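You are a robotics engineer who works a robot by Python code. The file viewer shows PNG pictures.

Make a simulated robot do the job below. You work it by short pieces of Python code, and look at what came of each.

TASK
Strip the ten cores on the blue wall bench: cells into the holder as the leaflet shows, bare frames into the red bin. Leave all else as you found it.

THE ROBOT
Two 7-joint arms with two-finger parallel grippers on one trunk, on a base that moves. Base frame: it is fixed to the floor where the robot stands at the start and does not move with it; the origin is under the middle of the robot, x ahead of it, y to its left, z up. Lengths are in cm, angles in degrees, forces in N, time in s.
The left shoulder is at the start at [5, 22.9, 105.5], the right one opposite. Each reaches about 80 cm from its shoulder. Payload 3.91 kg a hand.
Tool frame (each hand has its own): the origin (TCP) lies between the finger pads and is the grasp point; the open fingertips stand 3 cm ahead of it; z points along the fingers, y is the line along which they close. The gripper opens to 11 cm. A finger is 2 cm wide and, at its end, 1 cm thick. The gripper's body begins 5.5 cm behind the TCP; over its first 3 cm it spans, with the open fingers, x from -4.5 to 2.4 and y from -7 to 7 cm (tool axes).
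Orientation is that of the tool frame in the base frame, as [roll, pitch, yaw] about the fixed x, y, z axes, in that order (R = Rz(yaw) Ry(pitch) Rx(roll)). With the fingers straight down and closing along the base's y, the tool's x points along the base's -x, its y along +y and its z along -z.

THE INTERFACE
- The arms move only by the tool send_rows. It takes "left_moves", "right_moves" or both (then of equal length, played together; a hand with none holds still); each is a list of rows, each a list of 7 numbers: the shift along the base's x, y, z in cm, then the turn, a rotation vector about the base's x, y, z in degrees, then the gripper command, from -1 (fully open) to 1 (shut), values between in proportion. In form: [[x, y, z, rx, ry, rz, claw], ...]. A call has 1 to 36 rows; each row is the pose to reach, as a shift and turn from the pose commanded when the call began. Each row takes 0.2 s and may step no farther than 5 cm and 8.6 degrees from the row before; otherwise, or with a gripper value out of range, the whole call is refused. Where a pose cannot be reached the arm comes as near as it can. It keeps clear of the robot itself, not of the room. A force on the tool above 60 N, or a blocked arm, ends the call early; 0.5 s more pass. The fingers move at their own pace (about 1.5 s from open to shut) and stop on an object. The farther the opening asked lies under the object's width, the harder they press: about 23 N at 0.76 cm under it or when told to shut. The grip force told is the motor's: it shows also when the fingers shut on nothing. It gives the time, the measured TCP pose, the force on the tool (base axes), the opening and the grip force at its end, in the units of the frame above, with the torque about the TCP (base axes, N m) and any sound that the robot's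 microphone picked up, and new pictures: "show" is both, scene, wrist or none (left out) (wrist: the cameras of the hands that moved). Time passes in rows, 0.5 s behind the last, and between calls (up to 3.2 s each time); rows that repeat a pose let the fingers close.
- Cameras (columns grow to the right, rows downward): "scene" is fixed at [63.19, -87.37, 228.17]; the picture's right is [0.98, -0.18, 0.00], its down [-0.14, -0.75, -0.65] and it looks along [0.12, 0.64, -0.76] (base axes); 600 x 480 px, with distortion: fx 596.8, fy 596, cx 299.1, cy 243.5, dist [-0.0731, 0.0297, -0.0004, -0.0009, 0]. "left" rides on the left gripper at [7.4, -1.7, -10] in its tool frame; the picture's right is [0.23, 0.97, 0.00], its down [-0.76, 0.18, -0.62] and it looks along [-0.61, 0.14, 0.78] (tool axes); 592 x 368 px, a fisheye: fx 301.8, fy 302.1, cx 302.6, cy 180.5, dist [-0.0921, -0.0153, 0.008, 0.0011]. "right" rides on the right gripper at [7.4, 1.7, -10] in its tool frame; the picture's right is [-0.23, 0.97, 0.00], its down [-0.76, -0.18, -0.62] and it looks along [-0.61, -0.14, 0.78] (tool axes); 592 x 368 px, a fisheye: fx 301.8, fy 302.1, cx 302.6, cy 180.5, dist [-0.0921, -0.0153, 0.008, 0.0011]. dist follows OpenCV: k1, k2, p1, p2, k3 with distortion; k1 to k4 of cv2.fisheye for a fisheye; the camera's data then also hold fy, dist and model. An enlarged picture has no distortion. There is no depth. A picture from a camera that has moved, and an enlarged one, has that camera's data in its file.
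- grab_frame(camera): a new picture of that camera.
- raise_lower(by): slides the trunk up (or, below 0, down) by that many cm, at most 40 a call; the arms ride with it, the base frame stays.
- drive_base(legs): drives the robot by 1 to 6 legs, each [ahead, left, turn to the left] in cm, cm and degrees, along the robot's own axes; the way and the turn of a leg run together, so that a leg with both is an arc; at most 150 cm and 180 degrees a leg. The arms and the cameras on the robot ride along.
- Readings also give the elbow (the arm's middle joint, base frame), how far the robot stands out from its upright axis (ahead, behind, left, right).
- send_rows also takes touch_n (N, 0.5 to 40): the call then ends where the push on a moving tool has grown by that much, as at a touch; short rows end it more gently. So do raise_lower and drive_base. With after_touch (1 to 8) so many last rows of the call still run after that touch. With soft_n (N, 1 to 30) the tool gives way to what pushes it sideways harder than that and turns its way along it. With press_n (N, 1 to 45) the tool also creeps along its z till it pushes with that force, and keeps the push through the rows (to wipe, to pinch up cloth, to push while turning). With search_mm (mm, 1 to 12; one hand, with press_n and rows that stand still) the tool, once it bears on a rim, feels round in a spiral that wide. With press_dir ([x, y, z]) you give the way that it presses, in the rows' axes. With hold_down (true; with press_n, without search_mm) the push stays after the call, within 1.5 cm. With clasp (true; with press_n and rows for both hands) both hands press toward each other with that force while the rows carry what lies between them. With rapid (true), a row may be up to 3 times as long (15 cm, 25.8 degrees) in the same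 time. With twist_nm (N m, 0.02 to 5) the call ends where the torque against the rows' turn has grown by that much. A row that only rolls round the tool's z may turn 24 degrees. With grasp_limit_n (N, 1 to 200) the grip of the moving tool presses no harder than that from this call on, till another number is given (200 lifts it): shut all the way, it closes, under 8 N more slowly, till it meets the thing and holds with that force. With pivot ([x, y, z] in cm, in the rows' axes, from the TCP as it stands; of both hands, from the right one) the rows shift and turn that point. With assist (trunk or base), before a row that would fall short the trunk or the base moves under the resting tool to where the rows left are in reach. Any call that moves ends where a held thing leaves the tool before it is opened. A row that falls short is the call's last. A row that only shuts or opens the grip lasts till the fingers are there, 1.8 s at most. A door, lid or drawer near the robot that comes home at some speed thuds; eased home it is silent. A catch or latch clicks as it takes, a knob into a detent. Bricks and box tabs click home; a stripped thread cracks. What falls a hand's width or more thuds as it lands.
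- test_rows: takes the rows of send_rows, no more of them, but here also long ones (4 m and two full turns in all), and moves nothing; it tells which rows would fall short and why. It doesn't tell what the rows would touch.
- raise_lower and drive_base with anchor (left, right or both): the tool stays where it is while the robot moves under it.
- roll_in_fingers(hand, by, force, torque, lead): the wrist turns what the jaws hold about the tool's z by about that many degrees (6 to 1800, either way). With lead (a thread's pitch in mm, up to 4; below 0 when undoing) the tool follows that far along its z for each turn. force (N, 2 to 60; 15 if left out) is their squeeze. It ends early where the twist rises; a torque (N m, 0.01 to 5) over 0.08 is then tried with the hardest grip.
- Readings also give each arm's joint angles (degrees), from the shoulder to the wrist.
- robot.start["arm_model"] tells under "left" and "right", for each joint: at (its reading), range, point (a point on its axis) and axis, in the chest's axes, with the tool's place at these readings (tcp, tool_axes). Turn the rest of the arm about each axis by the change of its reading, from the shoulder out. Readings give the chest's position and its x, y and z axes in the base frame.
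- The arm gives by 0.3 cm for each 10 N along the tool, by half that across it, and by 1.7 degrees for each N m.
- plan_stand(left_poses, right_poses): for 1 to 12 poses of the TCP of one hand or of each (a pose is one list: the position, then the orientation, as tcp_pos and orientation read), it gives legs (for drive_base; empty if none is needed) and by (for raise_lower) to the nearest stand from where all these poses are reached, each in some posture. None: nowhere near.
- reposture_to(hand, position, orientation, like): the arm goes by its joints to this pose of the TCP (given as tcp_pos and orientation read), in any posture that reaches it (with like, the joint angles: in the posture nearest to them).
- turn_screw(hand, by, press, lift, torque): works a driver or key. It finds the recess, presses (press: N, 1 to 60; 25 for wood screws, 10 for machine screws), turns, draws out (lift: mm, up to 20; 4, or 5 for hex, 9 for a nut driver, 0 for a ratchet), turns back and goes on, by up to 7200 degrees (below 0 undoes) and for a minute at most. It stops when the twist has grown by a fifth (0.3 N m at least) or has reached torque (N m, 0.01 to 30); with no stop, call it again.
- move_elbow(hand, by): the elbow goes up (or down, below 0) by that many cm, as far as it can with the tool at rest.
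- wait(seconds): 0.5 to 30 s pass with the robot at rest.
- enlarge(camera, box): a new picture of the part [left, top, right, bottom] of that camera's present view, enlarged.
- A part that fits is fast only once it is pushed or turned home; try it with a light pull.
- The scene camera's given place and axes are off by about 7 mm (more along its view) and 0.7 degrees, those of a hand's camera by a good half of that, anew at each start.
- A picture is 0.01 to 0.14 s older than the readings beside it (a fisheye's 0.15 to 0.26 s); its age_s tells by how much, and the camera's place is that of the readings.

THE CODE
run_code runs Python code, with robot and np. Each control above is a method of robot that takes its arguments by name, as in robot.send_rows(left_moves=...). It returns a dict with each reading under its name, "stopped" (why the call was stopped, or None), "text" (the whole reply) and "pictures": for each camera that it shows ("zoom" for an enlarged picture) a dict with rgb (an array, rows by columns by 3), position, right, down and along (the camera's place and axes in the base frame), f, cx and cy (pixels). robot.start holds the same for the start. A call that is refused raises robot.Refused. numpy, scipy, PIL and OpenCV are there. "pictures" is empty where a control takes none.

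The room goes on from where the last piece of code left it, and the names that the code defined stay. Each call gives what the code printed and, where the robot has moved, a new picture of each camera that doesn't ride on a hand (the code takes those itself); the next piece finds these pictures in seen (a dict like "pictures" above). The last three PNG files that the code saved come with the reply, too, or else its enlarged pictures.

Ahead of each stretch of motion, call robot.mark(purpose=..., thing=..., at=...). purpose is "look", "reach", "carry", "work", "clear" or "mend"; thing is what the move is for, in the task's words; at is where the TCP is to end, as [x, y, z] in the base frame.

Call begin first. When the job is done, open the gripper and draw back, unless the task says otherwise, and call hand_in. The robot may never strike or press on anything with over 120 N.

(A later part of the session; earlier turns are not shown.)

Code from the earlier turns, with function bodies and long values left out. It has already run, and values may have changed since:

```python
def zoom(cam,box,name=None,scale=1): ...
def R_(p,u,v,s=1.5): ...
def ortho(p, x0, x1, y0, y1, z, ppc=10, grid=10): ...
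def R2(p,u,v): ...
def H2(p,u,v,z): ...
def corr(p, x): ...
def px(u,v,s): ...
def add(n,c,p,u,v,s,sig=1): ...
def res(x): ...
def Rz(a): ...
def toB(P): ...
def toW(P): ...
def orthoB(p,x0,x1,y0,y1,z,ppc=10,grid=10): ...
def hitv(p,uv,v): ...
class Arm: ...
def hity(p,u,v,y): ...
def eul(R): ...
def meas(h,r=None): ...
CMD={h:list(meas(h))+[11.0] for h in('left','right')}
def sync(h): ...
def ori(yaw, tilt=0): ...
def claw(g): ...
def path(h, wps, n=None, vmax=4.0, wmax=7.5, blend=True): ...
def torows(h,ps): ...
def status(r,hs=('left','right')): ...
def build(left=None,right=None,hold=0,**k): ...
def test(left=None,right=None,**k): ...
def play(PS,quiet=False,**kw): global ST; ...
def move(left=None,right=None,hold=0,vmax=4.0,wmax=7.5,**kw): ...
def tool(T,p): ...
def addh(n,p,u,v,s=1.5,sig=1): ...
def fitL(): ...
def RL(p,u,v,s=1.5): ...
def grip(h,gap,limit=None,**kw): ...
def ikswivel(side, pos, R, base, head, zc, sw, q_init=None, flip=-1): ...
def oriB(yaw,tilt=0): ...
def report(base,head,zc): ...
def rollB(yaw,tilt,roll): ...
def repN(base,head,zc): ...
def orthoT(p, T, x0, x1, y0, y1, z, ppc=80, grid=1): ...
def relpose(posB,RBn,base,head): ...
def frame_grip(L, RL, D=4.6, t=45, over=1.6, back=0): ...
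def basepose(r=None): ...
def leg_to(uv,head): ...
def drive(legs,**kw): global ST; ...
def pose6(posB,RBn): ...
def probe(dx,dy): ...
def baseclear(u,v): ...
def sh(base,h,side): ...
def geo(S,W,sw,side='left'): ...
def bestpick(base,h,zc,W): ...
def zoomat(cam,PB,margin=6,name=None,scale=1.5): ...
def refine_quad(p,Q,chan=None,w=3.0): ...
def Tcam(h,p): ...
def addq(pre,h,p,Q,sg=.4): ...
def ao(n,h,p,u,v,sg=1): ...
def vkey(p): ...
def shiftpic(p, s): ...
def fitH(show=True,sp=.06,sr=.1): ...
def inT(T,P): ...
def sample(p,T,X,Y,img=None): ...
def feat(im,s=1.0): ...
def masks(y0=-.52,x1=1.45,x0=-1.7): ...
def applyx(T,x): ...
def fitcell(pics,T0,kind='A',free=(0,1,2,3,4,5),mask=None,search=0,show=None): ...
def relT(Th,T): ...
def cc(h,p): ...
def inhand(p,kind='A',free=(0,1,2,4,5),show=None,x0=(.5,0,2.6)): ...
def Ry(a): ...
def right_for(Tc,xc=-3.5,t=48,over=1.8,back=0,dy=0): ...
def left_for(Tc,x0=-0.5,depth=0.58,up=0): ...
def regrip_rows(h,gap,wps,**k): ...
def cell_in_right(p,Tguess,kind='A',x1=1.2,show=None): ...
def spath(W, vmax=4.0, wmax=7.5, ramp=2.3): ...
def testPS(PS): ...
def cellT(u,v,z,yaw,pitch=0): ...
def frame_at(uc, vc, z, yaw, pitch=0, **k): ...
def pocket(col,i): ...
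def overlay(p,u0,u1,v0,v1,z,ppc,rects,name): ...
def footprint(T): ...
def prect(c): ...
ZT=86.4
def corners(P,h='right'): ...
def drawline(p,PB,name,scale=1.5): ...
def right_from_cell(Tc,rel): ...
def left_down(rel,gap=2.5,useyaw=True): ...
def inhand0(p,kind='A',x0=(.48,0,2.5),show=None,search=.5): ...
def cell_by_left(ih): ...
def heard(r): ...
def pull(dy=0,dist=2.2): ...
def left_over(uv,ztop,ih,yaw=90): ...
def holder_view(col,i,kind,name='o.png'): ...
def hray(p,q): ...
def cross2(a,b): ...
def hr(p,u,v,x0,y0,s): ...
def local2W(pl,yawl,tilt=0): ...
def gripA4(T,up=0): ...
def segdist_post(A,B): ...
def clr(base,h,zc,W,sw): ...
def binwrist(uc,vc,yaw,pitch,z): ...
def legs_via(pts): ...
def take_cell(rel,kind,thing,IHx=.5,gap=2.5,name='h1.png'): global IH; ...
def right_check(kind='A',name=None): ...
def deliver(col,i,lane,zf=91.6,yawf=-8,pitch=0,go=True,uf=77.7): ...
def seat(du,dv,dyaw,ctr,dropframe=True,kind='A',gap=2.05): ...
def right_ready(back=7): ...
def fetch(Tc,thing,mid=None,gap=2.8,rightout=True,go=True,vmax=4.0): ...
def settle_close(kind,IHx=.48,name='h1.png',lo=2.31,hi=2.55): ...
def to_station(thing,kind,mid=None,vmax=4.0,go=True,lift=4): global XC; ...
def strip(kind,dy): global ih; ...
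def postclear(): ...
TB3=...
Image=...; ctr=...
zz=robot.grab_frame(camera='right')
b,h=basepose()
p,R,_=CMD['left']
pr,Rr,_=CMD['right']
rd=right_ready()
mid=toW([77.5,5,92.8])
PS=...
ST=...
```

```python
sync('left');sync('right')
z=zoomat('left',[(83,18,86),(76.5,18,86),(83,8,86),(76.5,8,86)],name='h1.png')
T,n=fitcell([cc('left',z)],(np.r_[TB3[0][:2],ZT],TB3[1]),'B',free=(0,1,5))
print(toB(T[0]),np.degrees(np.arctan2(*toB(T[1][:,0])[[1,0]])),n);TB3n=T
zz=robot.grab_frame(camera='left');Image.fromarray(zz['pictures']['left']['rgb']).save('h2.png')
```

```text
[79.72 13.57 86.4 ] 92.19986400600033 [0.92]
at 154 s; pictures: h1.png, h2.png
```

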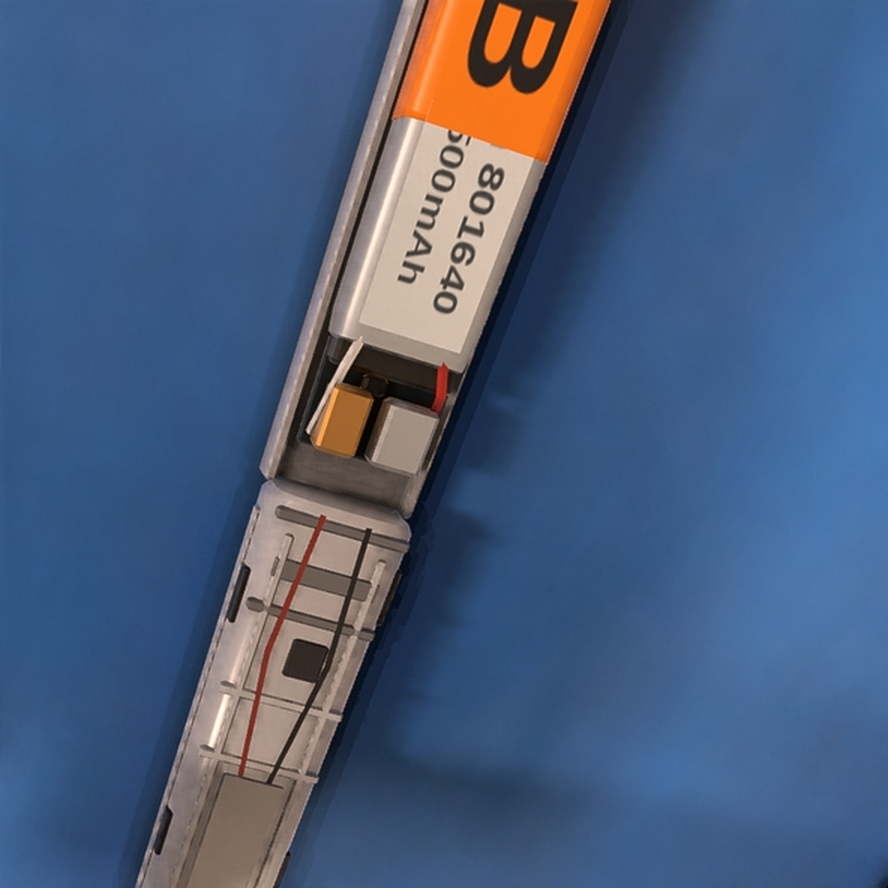

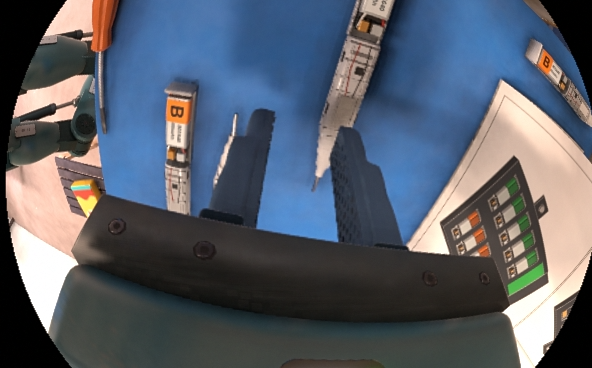

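```python
g=left_for(TB3n,x0=-.45,depth=.45)
PS=spath({'left':[(g[0]+[0,0,3.0],g[1],3.0),(*g,3.0)]},vmax=3.2)
PS['left'].append(PS['left'][-1])
if testPS(PS):
    robot.mark(purpose='reach',thing='first B core',at=list(map(float,g[0])))
    r=play(PS);postclear()
    if not r['stopped']:
        robot.wait(seconds=0.5)
        ih,z=settle_close('B');print(ST['left_finger_gap'],ST['left_wrist_force'])
```

```text
7 rows: every row is in reach
t 155.2 stopped: None
left tcpB [79.51 13.18 88.91] xB [-0.04  1.    0.  ] zB [ 0.  0. -1.] gap 3.05 gf 0.1 FB [-0.18  0.76  0.8 ] TB [-0.05  0.01 -0.02] 
   elbowB [ 52.25  25.28 106.06] q [31.6, 70.4, -24.8, 79.4, 72.0, -94.7, -59.8]
post clearance: forearm 1.9 upper arm 11.3
 before shutting (array([0.58, 0.24, 2.51]), array([ 0.  , -0.  ,  0.06])) [0.99]
 before shutting (array([0.52, 0.03, 2.51]), array([ 0.  ,  0.  , -0.43])) [0.99]
t 157.2 stopped: None
left tcpB [79.66 13.29 88.9 ] xB [-0.03  1.    0.  ] zB [ 0.  0. -1.] gap 1.54 gf 23.2 FB [-0.31 -0.18  0.5 ] TB [ 0.02 -0.01  0.  ] 
   elbowB [ 52.08  25.39 105.77] q [32.2, 70.1, -24.9, 78.8, 71.7, -94.9, -60.7]
in hand (array([ 0.51, -0.05,  2.53]), array([ 0.  ,  0.  , -0.78])) [0.98]
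1.54 [-0.2, -0.3, 0.5]
at 157 s; pictures: scene, h1.png
```

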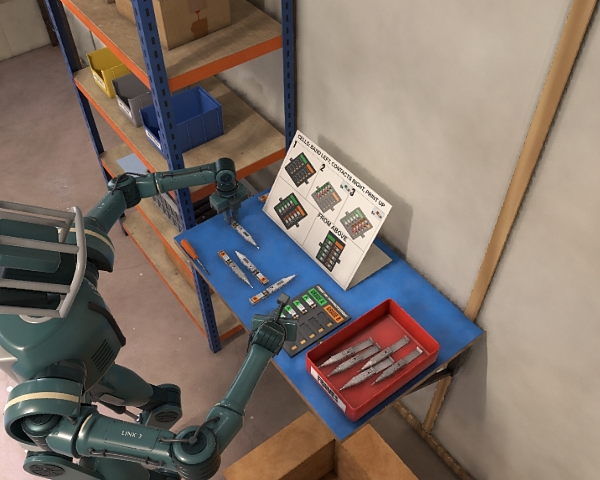

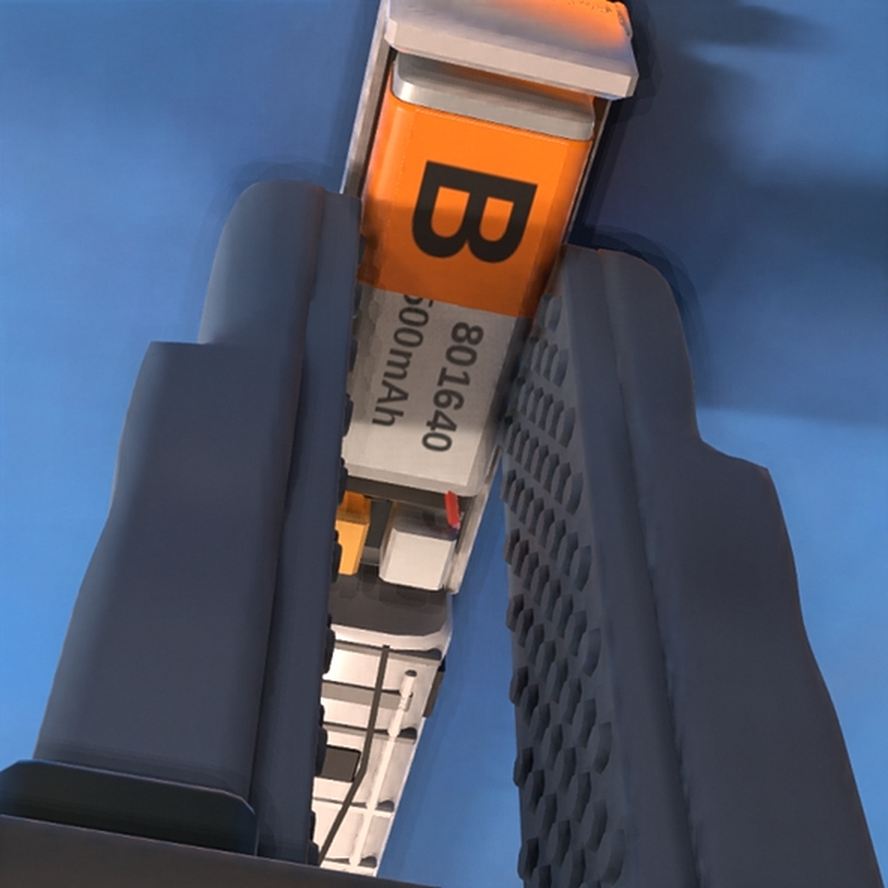

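```python
ok=to_station('first B core','B',mid=[(toW([79.5,2,94]),ori(88),None)],lift=2)
if ok:
    robot.wait(seconds=0.5)
    rr,n=right_check('B',name='h1.png')
```

```text
15 rows: every row is in reach
t 160.5 stopped: None
left tcpB [ 71.46 -28.5   97.66] xB [0.71 0.7  0.01] zB [ 0.01 -0.   -1.  ] gap 1.54 gf 22.9 FB [ 0.49  0.32 -0.4 ] TB [ 0.01 -0.   -0.01] 
   elbowB [ 61.32  -1.08 109.34] q [77.5, 23.3, -64.3, 72.3, 71.7, -105.4, -61.3]
right tcpB [ 68.74 -31.44  95.33] xB [0.47 0.46 0.75] zB [ 0.53  0.53 -0.66] gap 3.26 gf 0.0 FB [ 0.22  0.22 -1.2 ] TB [0.04 0.02 0.05] 
   elbowB [ 32.45 -55.05 112.69] q [87.0, 13.0, -98.3, 74.0, -71.3, 34.0, -25.1]
cell in right (array([ 2.74, -0.18,  3.64]), array([ -0.18, -48.98,  -0.14])) [0.83]
at 161 s; pictures: scene, h1.png
```

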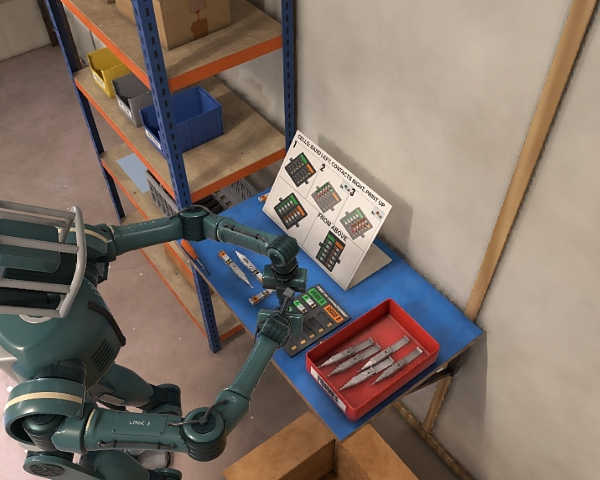

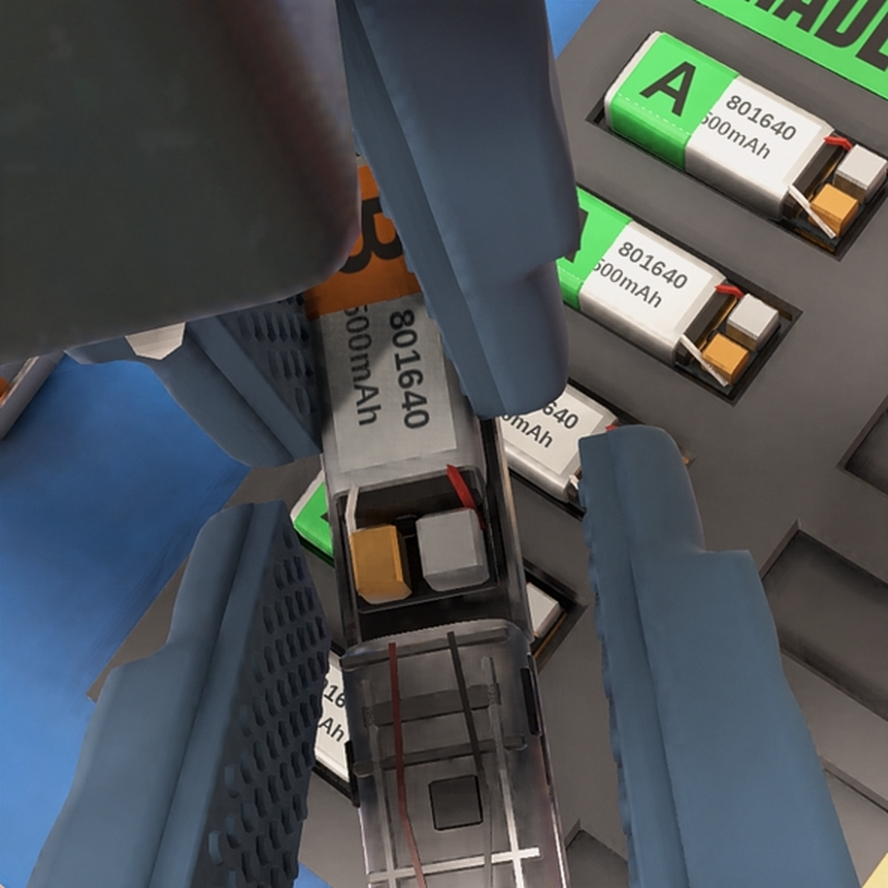

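```python
ok=strip('B',rr[0][1]);print(ok)
if ok:
    if deliver('B',0,-52.7,zf=91.8,yawf=-6):
        robot.wait(seconds=0.5)
        hp,ih,ctr=holder_view('B',0,'B')
        zz=robot.grab_frame(camera='right');Image.fromarray(zz['pictures']['right']['rgb']).save('h2.png')
```

```text
right gap 1.94 F [0.3, 0.8, -0.9]
t 163.5 stopped: None
left tcpB [ 71.36 -28.55  99.83] xB [0.71 0.7  0.01] zB [ 0.01 -0.   -1.  ] gap 1.54 gf 23.1 FB [-0.04 -0.09  0.2 ] TB [-0.02  0.03 -0.01] 
   elbowB [ 61.78  -1.11 111.11] q [81.6, 24.0, -67.1, 72.1, 75.8, -105.5, -60.6]
  >> heard: pop
after pull (array([ 0.48, -0.04,  2.57]), array([-0.  ,  0.  , -0.52])) [0.98] ['heard: pop']
True
lowest hand corner 93.9
12 rows: every row is in reach
t 166.4 stopped: None
left tcpB [ 67.82 -34.17  90.91] xB [0.01 1.   0.  ] zB [ 0.01  0.   -1.  ] gap 1.54 gf 22.7 FB [ 0.4   0.81 -0.7 ] TB [0.01 0.   0.02] 
   elbowB [ 60.    -5.31 107.31] q [74.7, 14.8, -72.1, 66.8, 70.5, -96.6, -12.0]
right tcpB [ 79.61 -53.06  92.26] xB [ 0.65 -0.06  0.75] zB [ 0.75 -0.08 -0.66] gap 1.94 gf 22.5 FB [-0.32  0.49 -1.1 ] TB [ 0.   -0.01 -0.01] 
   elbowB [ 35.79 -48.96 111.59] q [85.2, -0.7, -110.0, 29.0, -82.8, 27.6, 10.0]
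in hand (array([ 0.48, -0.04,  2.58]), array([-0.  ,  0.  , -0.48])) [0.97] cell middle [ 67.65 -34.5   88.46] yaw 89.94
at 167 s; pictures: scene, h1.png, o.png, h2.png
```

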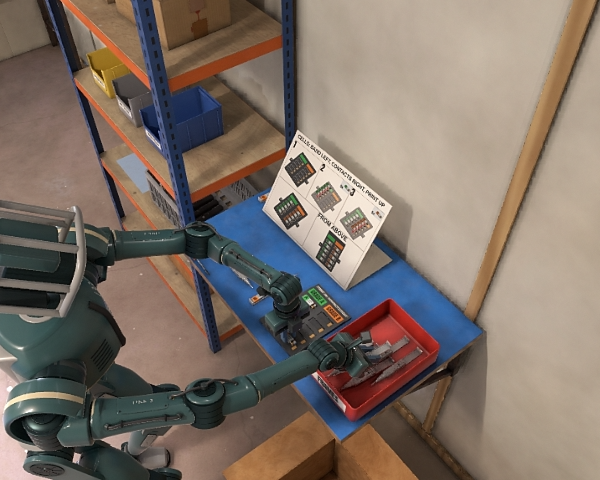

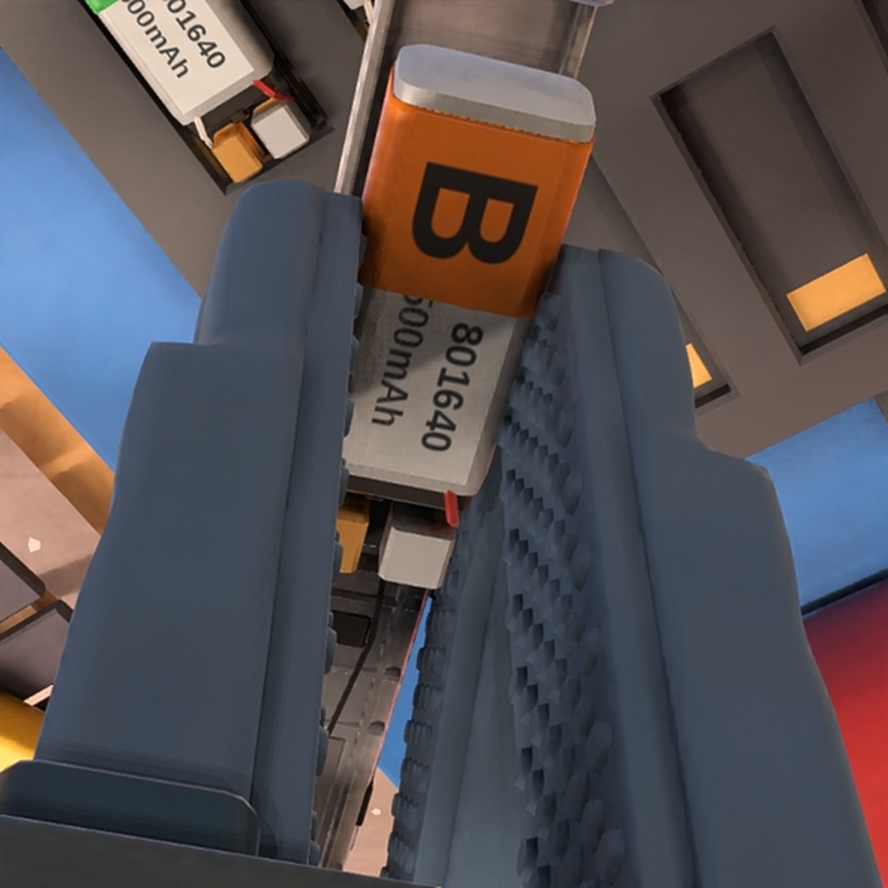

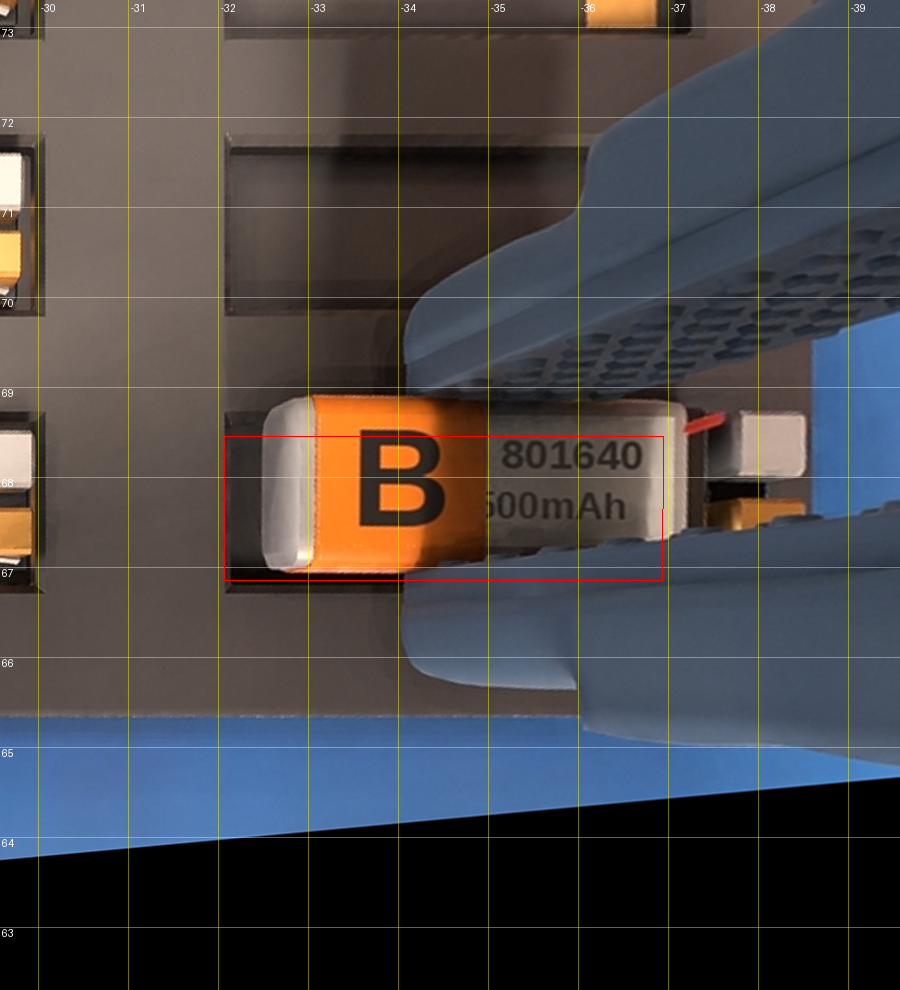

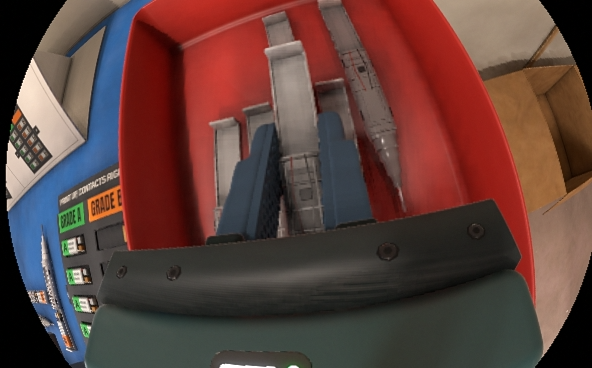

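```python
ok=seat(.07,-.24,0.05,ctr,kind='B')
robot.wait(seconds=0.5)
hp,ih_,ctr_=holder_view('B',0,'B')
zz=robot.grab_frame(camera='right');Image.fromarray(zz['pictures']['right']['rgb']).save('h2.png')
print(toB(CMD['right'][0]),toB(meas('right')[0]))
```

```text
synced left
synced right
stopped True cell top 86.73 tcp z 89.33 (array([ 0.48, -0.04,  2.57]), array([-0.  , -0.  , -0.46])) F [-0.4, 0.3, 0.4] []
released 2.03 [0.7, 0.1, 0.2] []
in hand (array([ 0.46, -0.1 ,  2.53]), array([ 0.  ,  0.  , -0.48])) [0.98] cell middle [ 67.72 -34.67  86.92] yaw 89.96
[ 79.63 -52.9   91.99] [ 79.62 -53.06  92.3 ]
at 170 s; pictures: scene, o.png, h2.png
```

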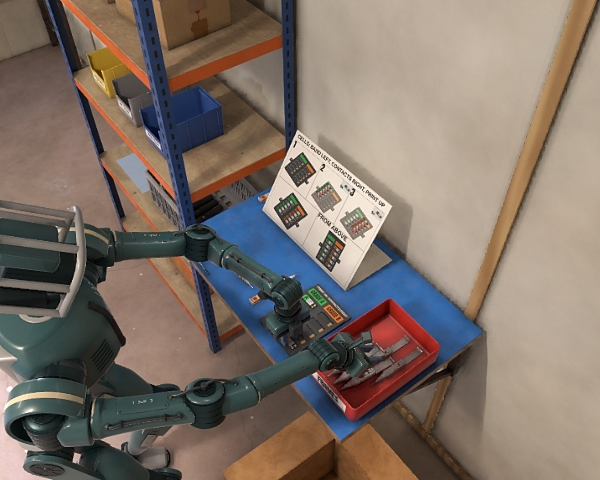

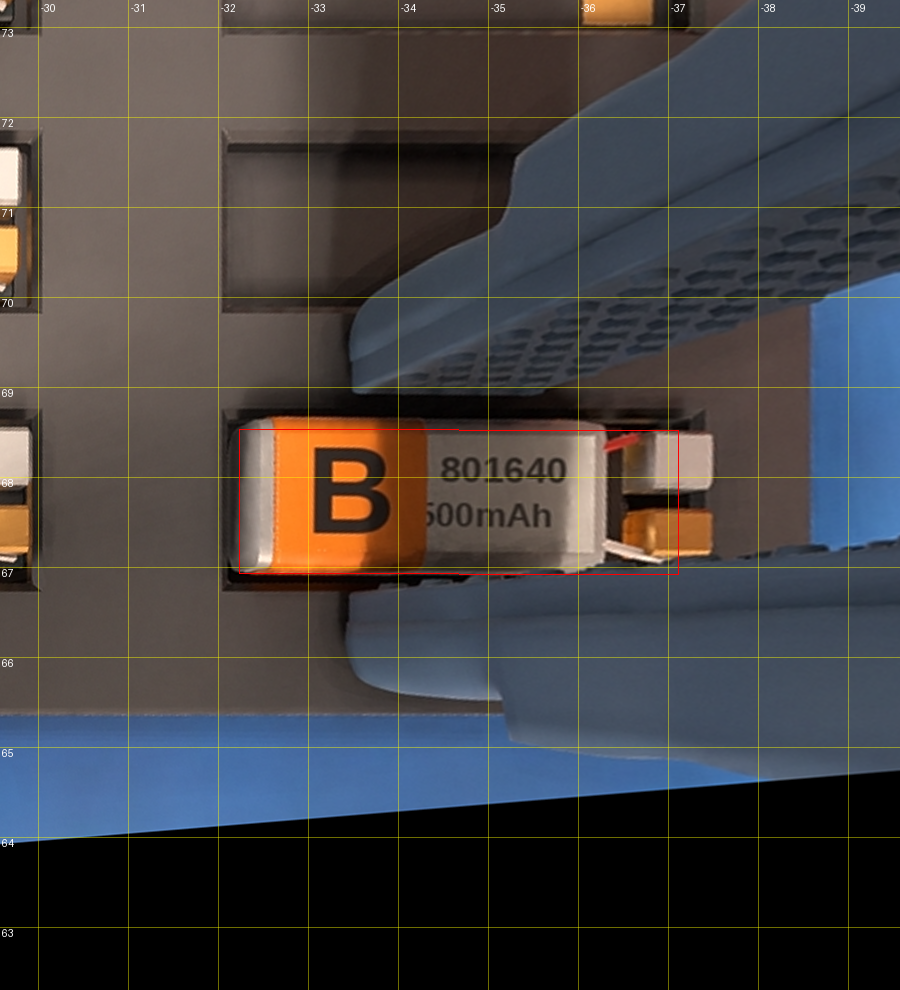

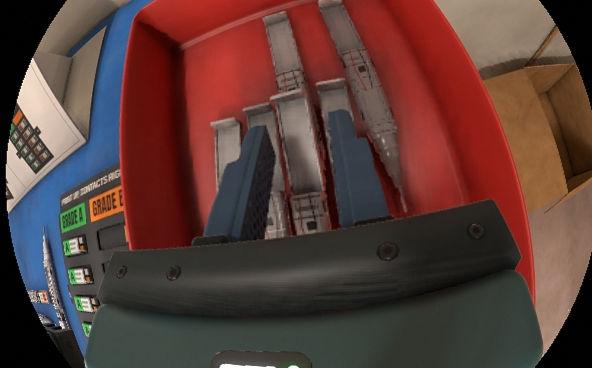

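```python
sync('right')
ok=fetch(cellT(70.0,2.15,ZT,91),'second B core',gap=3.0)
if ok and not ST['stopped']:
    postclear();robot.wait(seconds=0.5)
    ih,z=settle_close('B');print(ST['left_finger_gap'],ST['left_wrist_force'])
```

```text
14 rows: every row is in reach
t 173.1 stopped: None
left tcpB [69.75  1.67 88.88] xB [-0.02  1.    0.  ] zB [-0.  0. -1.] gap 2.99 gf 0.1 FB [-0.18  0.31  0.1 ] TB [ 0.01 -0.   -0.02] 
   elbowB [ 52.78  26.16 110.63] q [54.6, 77.0, -62.6, 107.5, 80.7, -85.6, -30.0]
right tcpB [ 65.   -34.86  99.91] xB [0.47 0.46 0.75] zB [ 0.53  0.53 -0.66] gap 3.55 gf 0.0 FB [-0.67 -0.23 -0.8 ] TB [ 0.02  0.01 -0.01] 
   elbowB [ 28.7  -58.9  115.32] q [91.7, 22.8, -96.9, 85.0, -71.6, 37.2, -21.7]
post clearance: forearm 8.0 upper arm 10.7
 before shutting (array([0.54, 0.12, 2.4 ]), array([ 0.  ,  0.  , -0.32])) [0.99]
t 174.4 stopped: None
left tcpB [69.74  1.66 88.91] xB [-0.02  1.    0.  ] zB [-0.  0. -1.] gap 1.54 gf 23.3 FB [-0.09  0.04  0.  ] TB [-0.03  0.   -0.02] 
   elbowB [ 52.78  26.16 110.63] q [54.6, 77.0, -62.6, 107.6, 80.7, -85.6, -29.9]
in hand (array([ 0.54, -0.05,  2.43]), array([-0.  , -0.  , -0.78])) [0.99]
1.54 [-0.1, 0.0, 0.0]
at 174 s; pictures: scene, h1.png
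```

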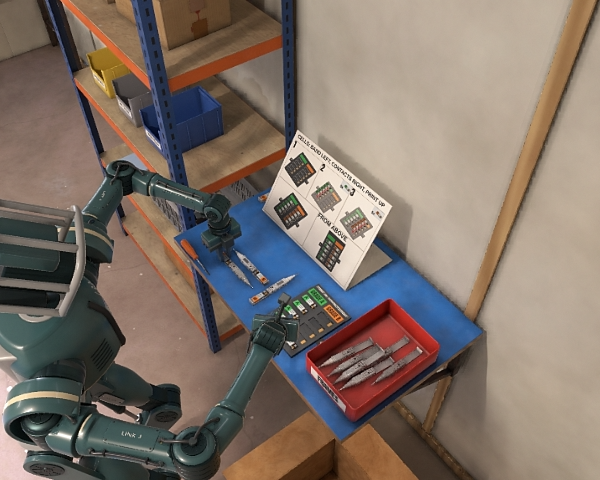

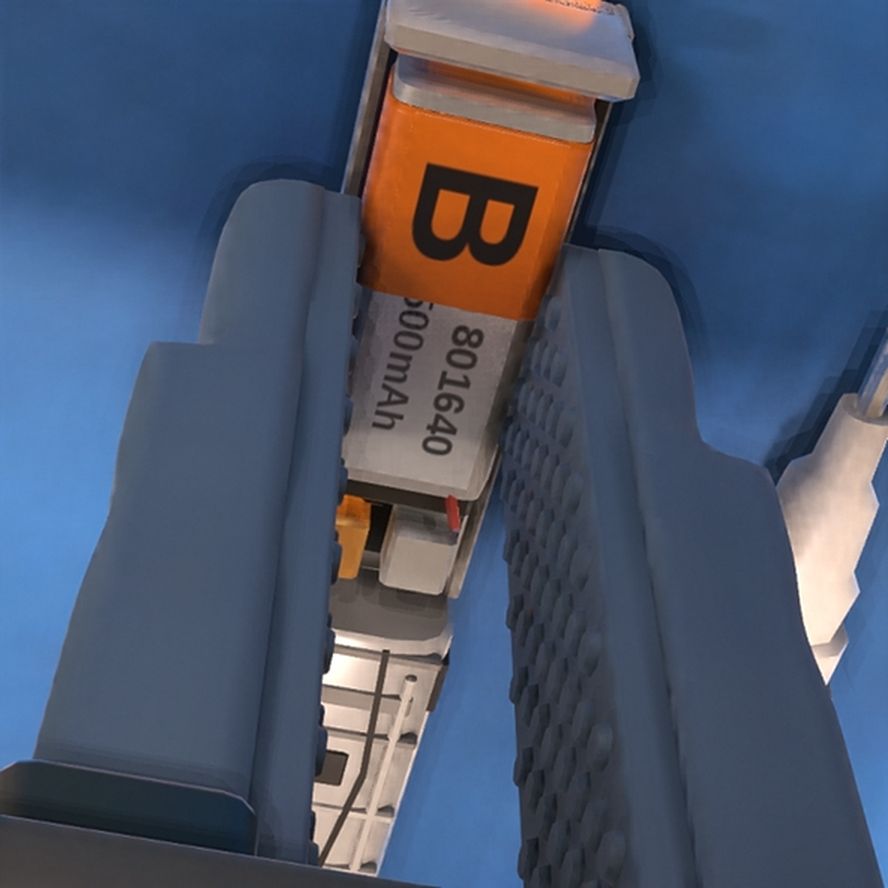

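```python
EST={}
for nm,(u,v,y) in {'B2':(74.4,-11.85,-90),'B4':(69.2,-17.0,180)}.items():
    try:
        z=zoomat('right',[(u+3.5,v+3.5,86),(u-3.5,v+3.5,86),(u+3.5,v-3.5,86),(u-3.5,v-3.5,86)],name='h%s.png'%nm)
        T,n=fitcell([cc('right',z)],cellT(u,v,ZT,y),'B',free=(0,1,5));EST[nm]=T
        print(nm,toB(T[0]),np.degrees(np.arctan2(*toB(T[1][:,0])[[1,0]])),n)
    except Exception as e: print(nm,e)
ok=to_station('second B core','B',mid=[(toW([71,-10,94.5]),ori(80),None)])
if ok:
    robot.wait(seconds=0.5)
    rr,n=right_check('B',name='h1.png')
```

```text
B2 [ 74.3  -11.98  86.4 ] -87.76313837311636 [0.99]
B4 [ 69.17 -17.09  86.4 ] -178.89913111492424 [0.98]
13 rows: every row is in reach
t 177.2 stopped: None
left tcpB [ 71.63 -28.3   97.4 ] xB [0.71 0.71 0.01] zB [ 0.    0.01 -1.  ] gap 1.54 gf 22.6 FB [0.18 0.13 0.5 ] TB [0.01 0.02 0.01] 
   elbowB [ 61.49  -0.71 110.39] q [80.0, 24.2, -69.3, 71.4, 75.5, -102.8, -61.2]
right tcpB [ 68.94 -31.13  95.14] xB [0.47 0.46 0.75] zB [ 0.53  0.53 -0.66] gap 3.25 gf 0.1 FB [-0.89 -0.45  0.  ] TB [0.   0.01 0.02] 
   elbowB [ 32.53 -54.57 112.65] q [86.9, 12.3, -98.7, 73.3, -71.1, 33.7, -25.0]
cell in right (array([ 2.78, -0.1 ,  3.48]), array([ -0.1 , -48.93,  -0.26])) [0.83]
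at 178 s; pictures: scene, hB2.png, hB4.png, h1.png
```

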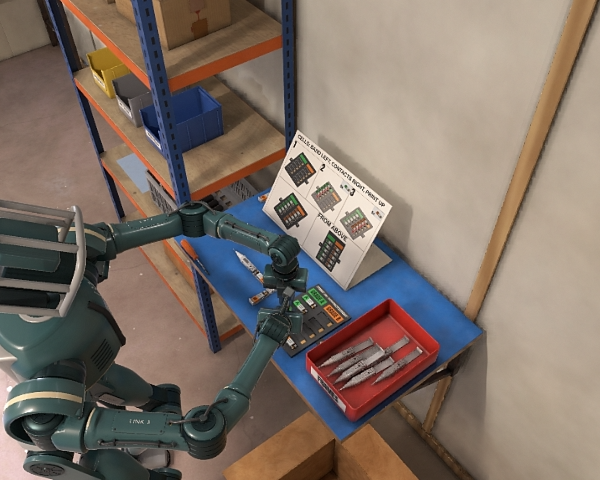

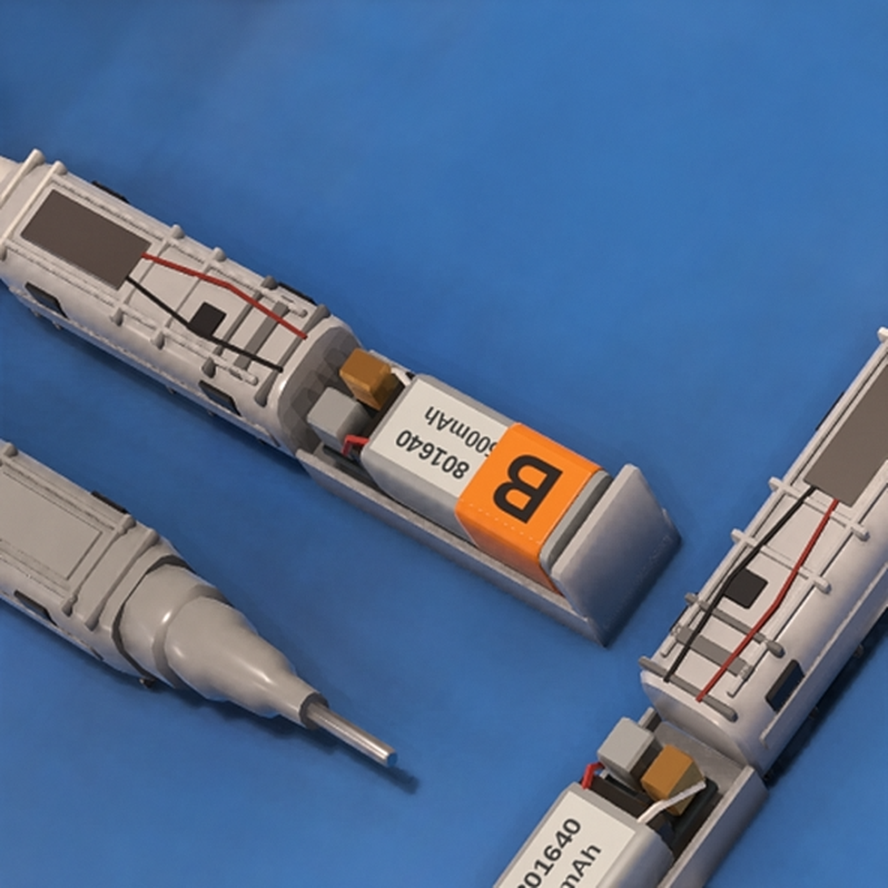

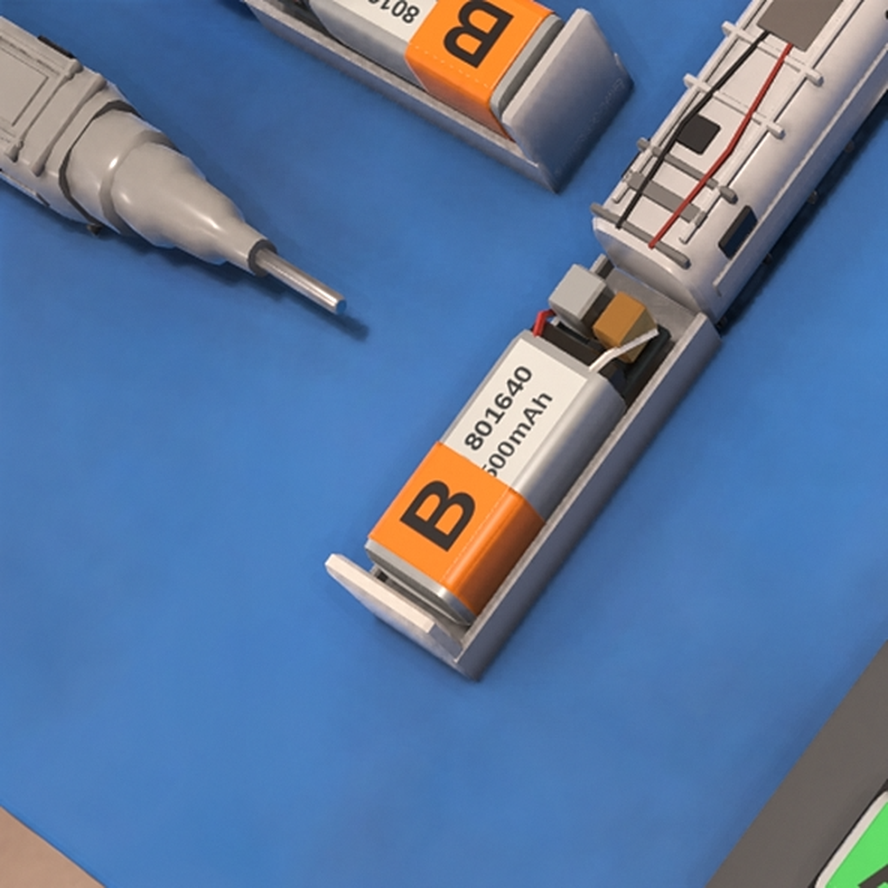

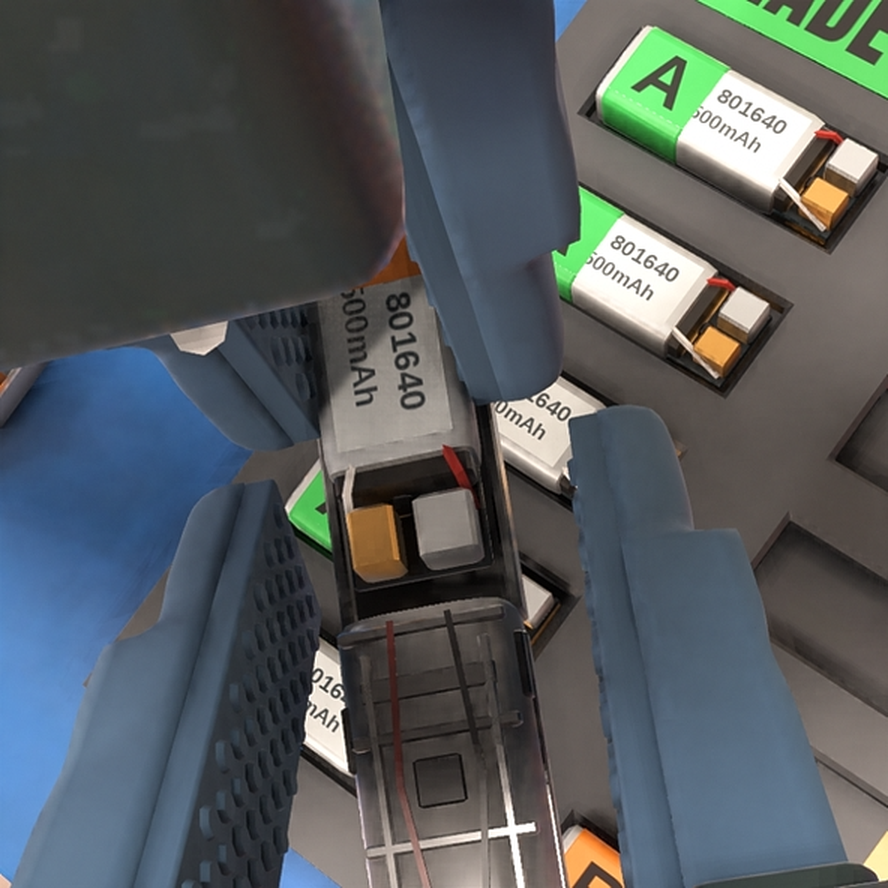

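```python
ok=strip('B',rr[0][1]);print(ok)
if ok:
    if deliver('B',1,-57.8,zf=91.8,yawf=-6,uf=77.2):
        robot.wait(seconds=0.5)
        hp,ih,ctr=holder_view('B',1,'B')
        zz=robot.grab_frame(camera='right');Image.fromarray(zz['pictures']['right']['rgb']).save('h2.png')
```

```text
right gap 1.97 F [-1.1, -0.1, 0.8]
t 180.0 stopped: None
left tcpB [ 71.34 -28.38  99.62] xB [0.71 0.71 0.01] zB [ 0.    0.01 -1.  ] gap 1.54 gf 22.9 FB [-0.94 -0.32 -1.  ] TB [0.02 0.01 0.02] 
   elbowB [ 61.84  -0.77 111.69] q [81.9, 23.7, -68.3, 71.3, 76.5, -105.0, -60.8]
  >> heard: pop
after pull (array([ 0.52, -0.05,  2.45]), array([ 0.  , -0.  , -0.54])) [0.98] ['heard: pop']
True
lowest hand corner 93.9
12 rows: every row is in reach
t 182.9 stopped: None
left tcpB [ 70.65 -34.17  90.57] xB [0.01 1.   0.01] zB [ 0.01  0.01 -1.  ] gap 1.54 gf 22.9 FB [ 0.4  -0.53  0.2 ] TB [-0.    0.02 -0.01] 
   elbowB [ 59.44  -6.21 107.23] q [75.2, 12.8, -70.6, 58.2, 68.9, -95.7, -18.8]
right tcpB [ 78.89 -57.93  91.98] xB [ 0.66 -0.07  0.75] zB [ 0.75 -0.08 -0.66] gap 1.96 gf 23.2 FB [ 0.18  0.36 -0.3 ] TB [ 0.01 -0.03  0.  ] 
   elbowB [ 36.57 -47.41 109.31] q [81.2, -3.2, -99.1, 13.1, -72.9, 31.4, -14.1]
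in hand (array([ 0.52, -0.05,  2.45]), array([-0.  ,  0.  , -0.47])) [0.97] cell middle [ 70.69 -34.53  88.14] yaw 89.73
at 183 s; pictures: scene, h1.png, o.png, h2.png
```

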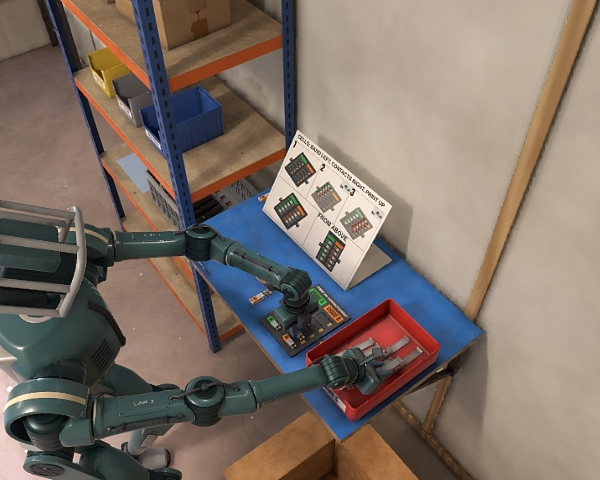

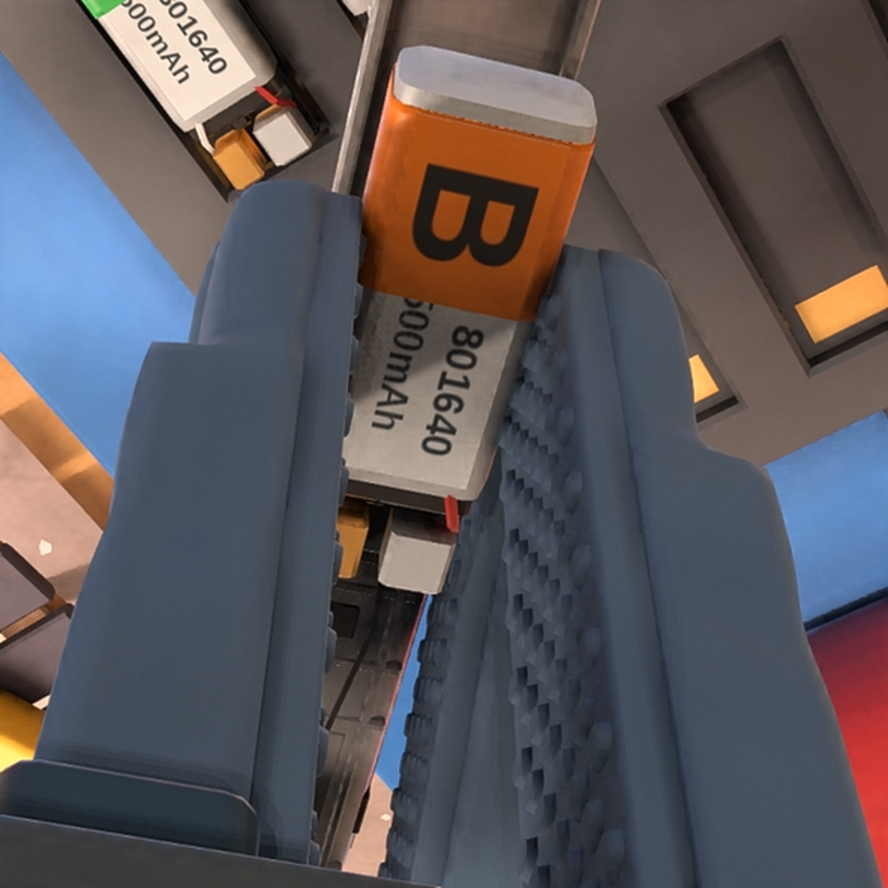

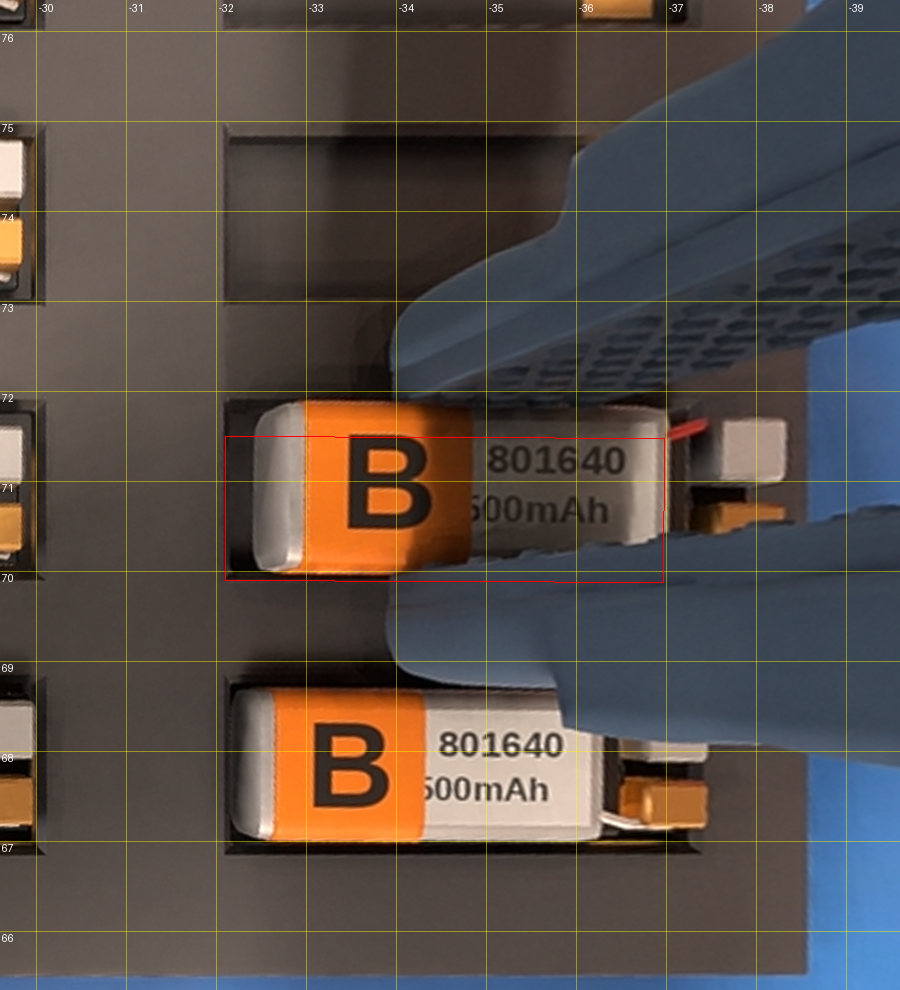

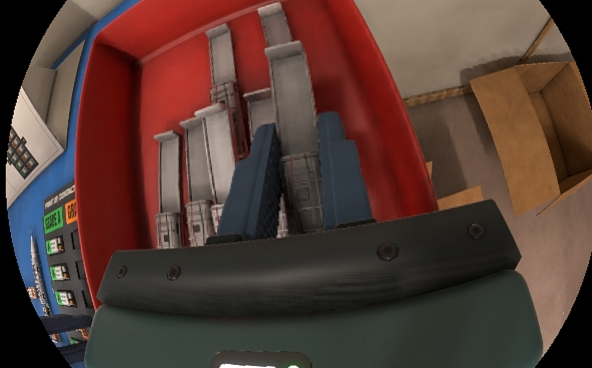

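```python
ok=seat(.21,-.22,0.25,ctr,kind='B')
robot.wait(seconds=0.5)
hp,ih_,ctr_=holder_view('B',1,'B')
zz=robot.grab_frame(camera='right');Image.fromarray(zz['pictures']['right']['rgb']).save('h2.png')
print(toB(CMD['right'][0]),toB(meas('right')[0]))
```

```text
synced left
synced right
stopped True cell top 87.21 tcp z 89.56 (array([ 0.52, -0.05,  2.46]), array([ 0.  , -0.  , -0.51])) F [-0.1, 0.5, -0.3] []
in hand (array([ 0.52, -0.05,  2.45]), array([-0.  , -0.  , -0.44])) [0.97] cell middle [ 70.86 -34.66  87.23] yaw 90.10
[ 79.1  -58.    91.99] [ 78.88 -57.93  92.01]
at 186 s; pictures: scene, o.png, h2.png
```

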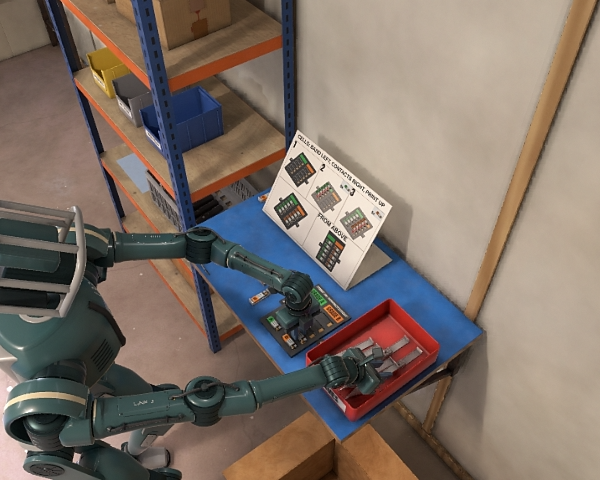

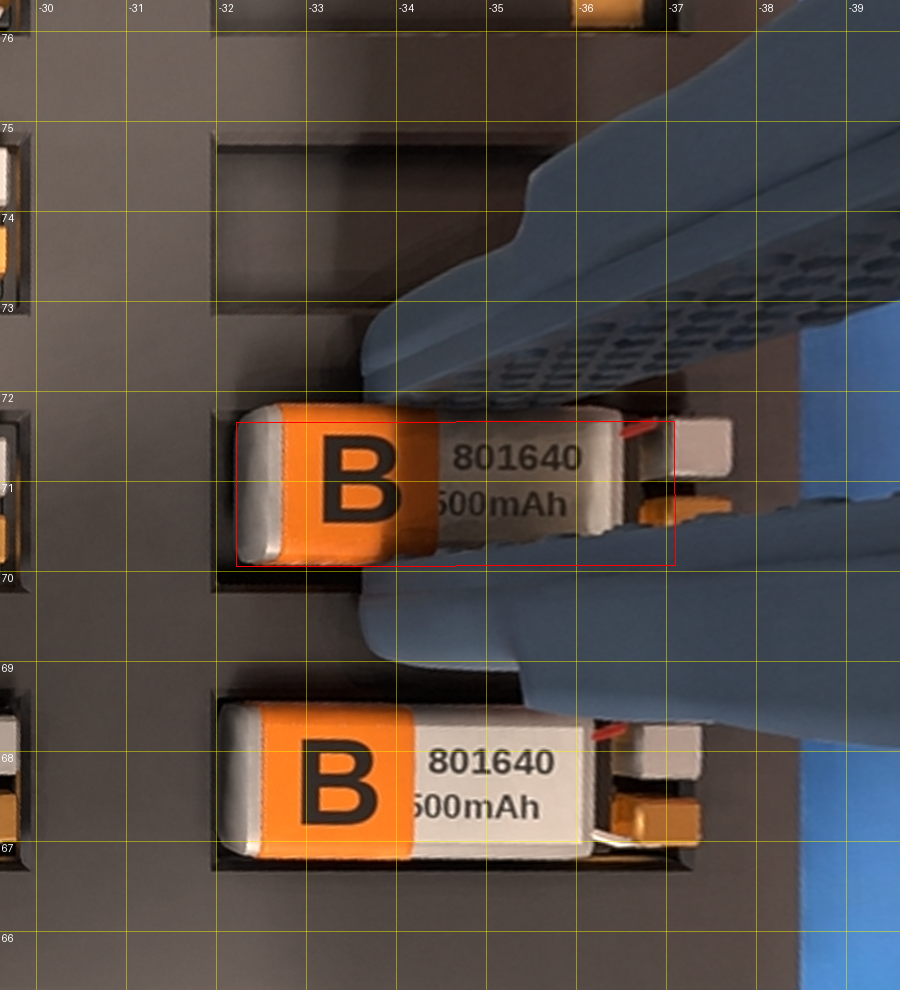

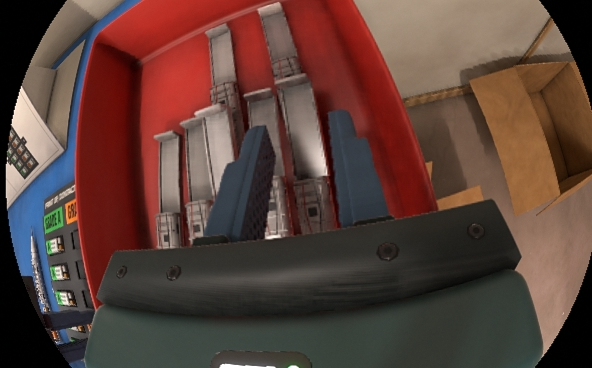

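```python
sync('right')
p,R,_=CMD['left'];p2=p+toW([-.1,.05,0])
robot.mark(purpose='carry',thing='cell B into its pocket',at=list(map(float,p2+[0,0,-.33])))
r=play({'left':[(p2+[0,0,z],R,0) for z in (0,-.1,-.25,-.4,-.55,-.7,-.85)]},touch_n=4)
robot.wait(seconds=0.5)
hp,ih_,ctr_=holder_view('B',1,'B')
```

```text
synced left
t 187.7 stopped: stopped in row 7 (left hand): the force on the tool changed by as much as was asked; the commanded pose now lies on the row's line, as far along as the tool got
left tcpB [ 71.   -34.4   89.18] xB [0.01 1.   0.  ] zB [ 0.  0. -1.] gap 1.54 gf 22.8 FB [0.04 0.54 0.7 ] TB [-0.03  0.03 -0.01] 
   elbowB [ 59.16  -6.83 107.03] q [74.1, 11.9, -70.7, 56.2, 67.9, -94.2, -19.4]
in hand (array([ 0.52, -0.06,  2.45]), array([ 0.  , -0.  , -0.43])) [0.97] cell middle [ 70.81 -34.78  86.89] yaw 90.14
at 188 s; pictures: scene, o.png
```

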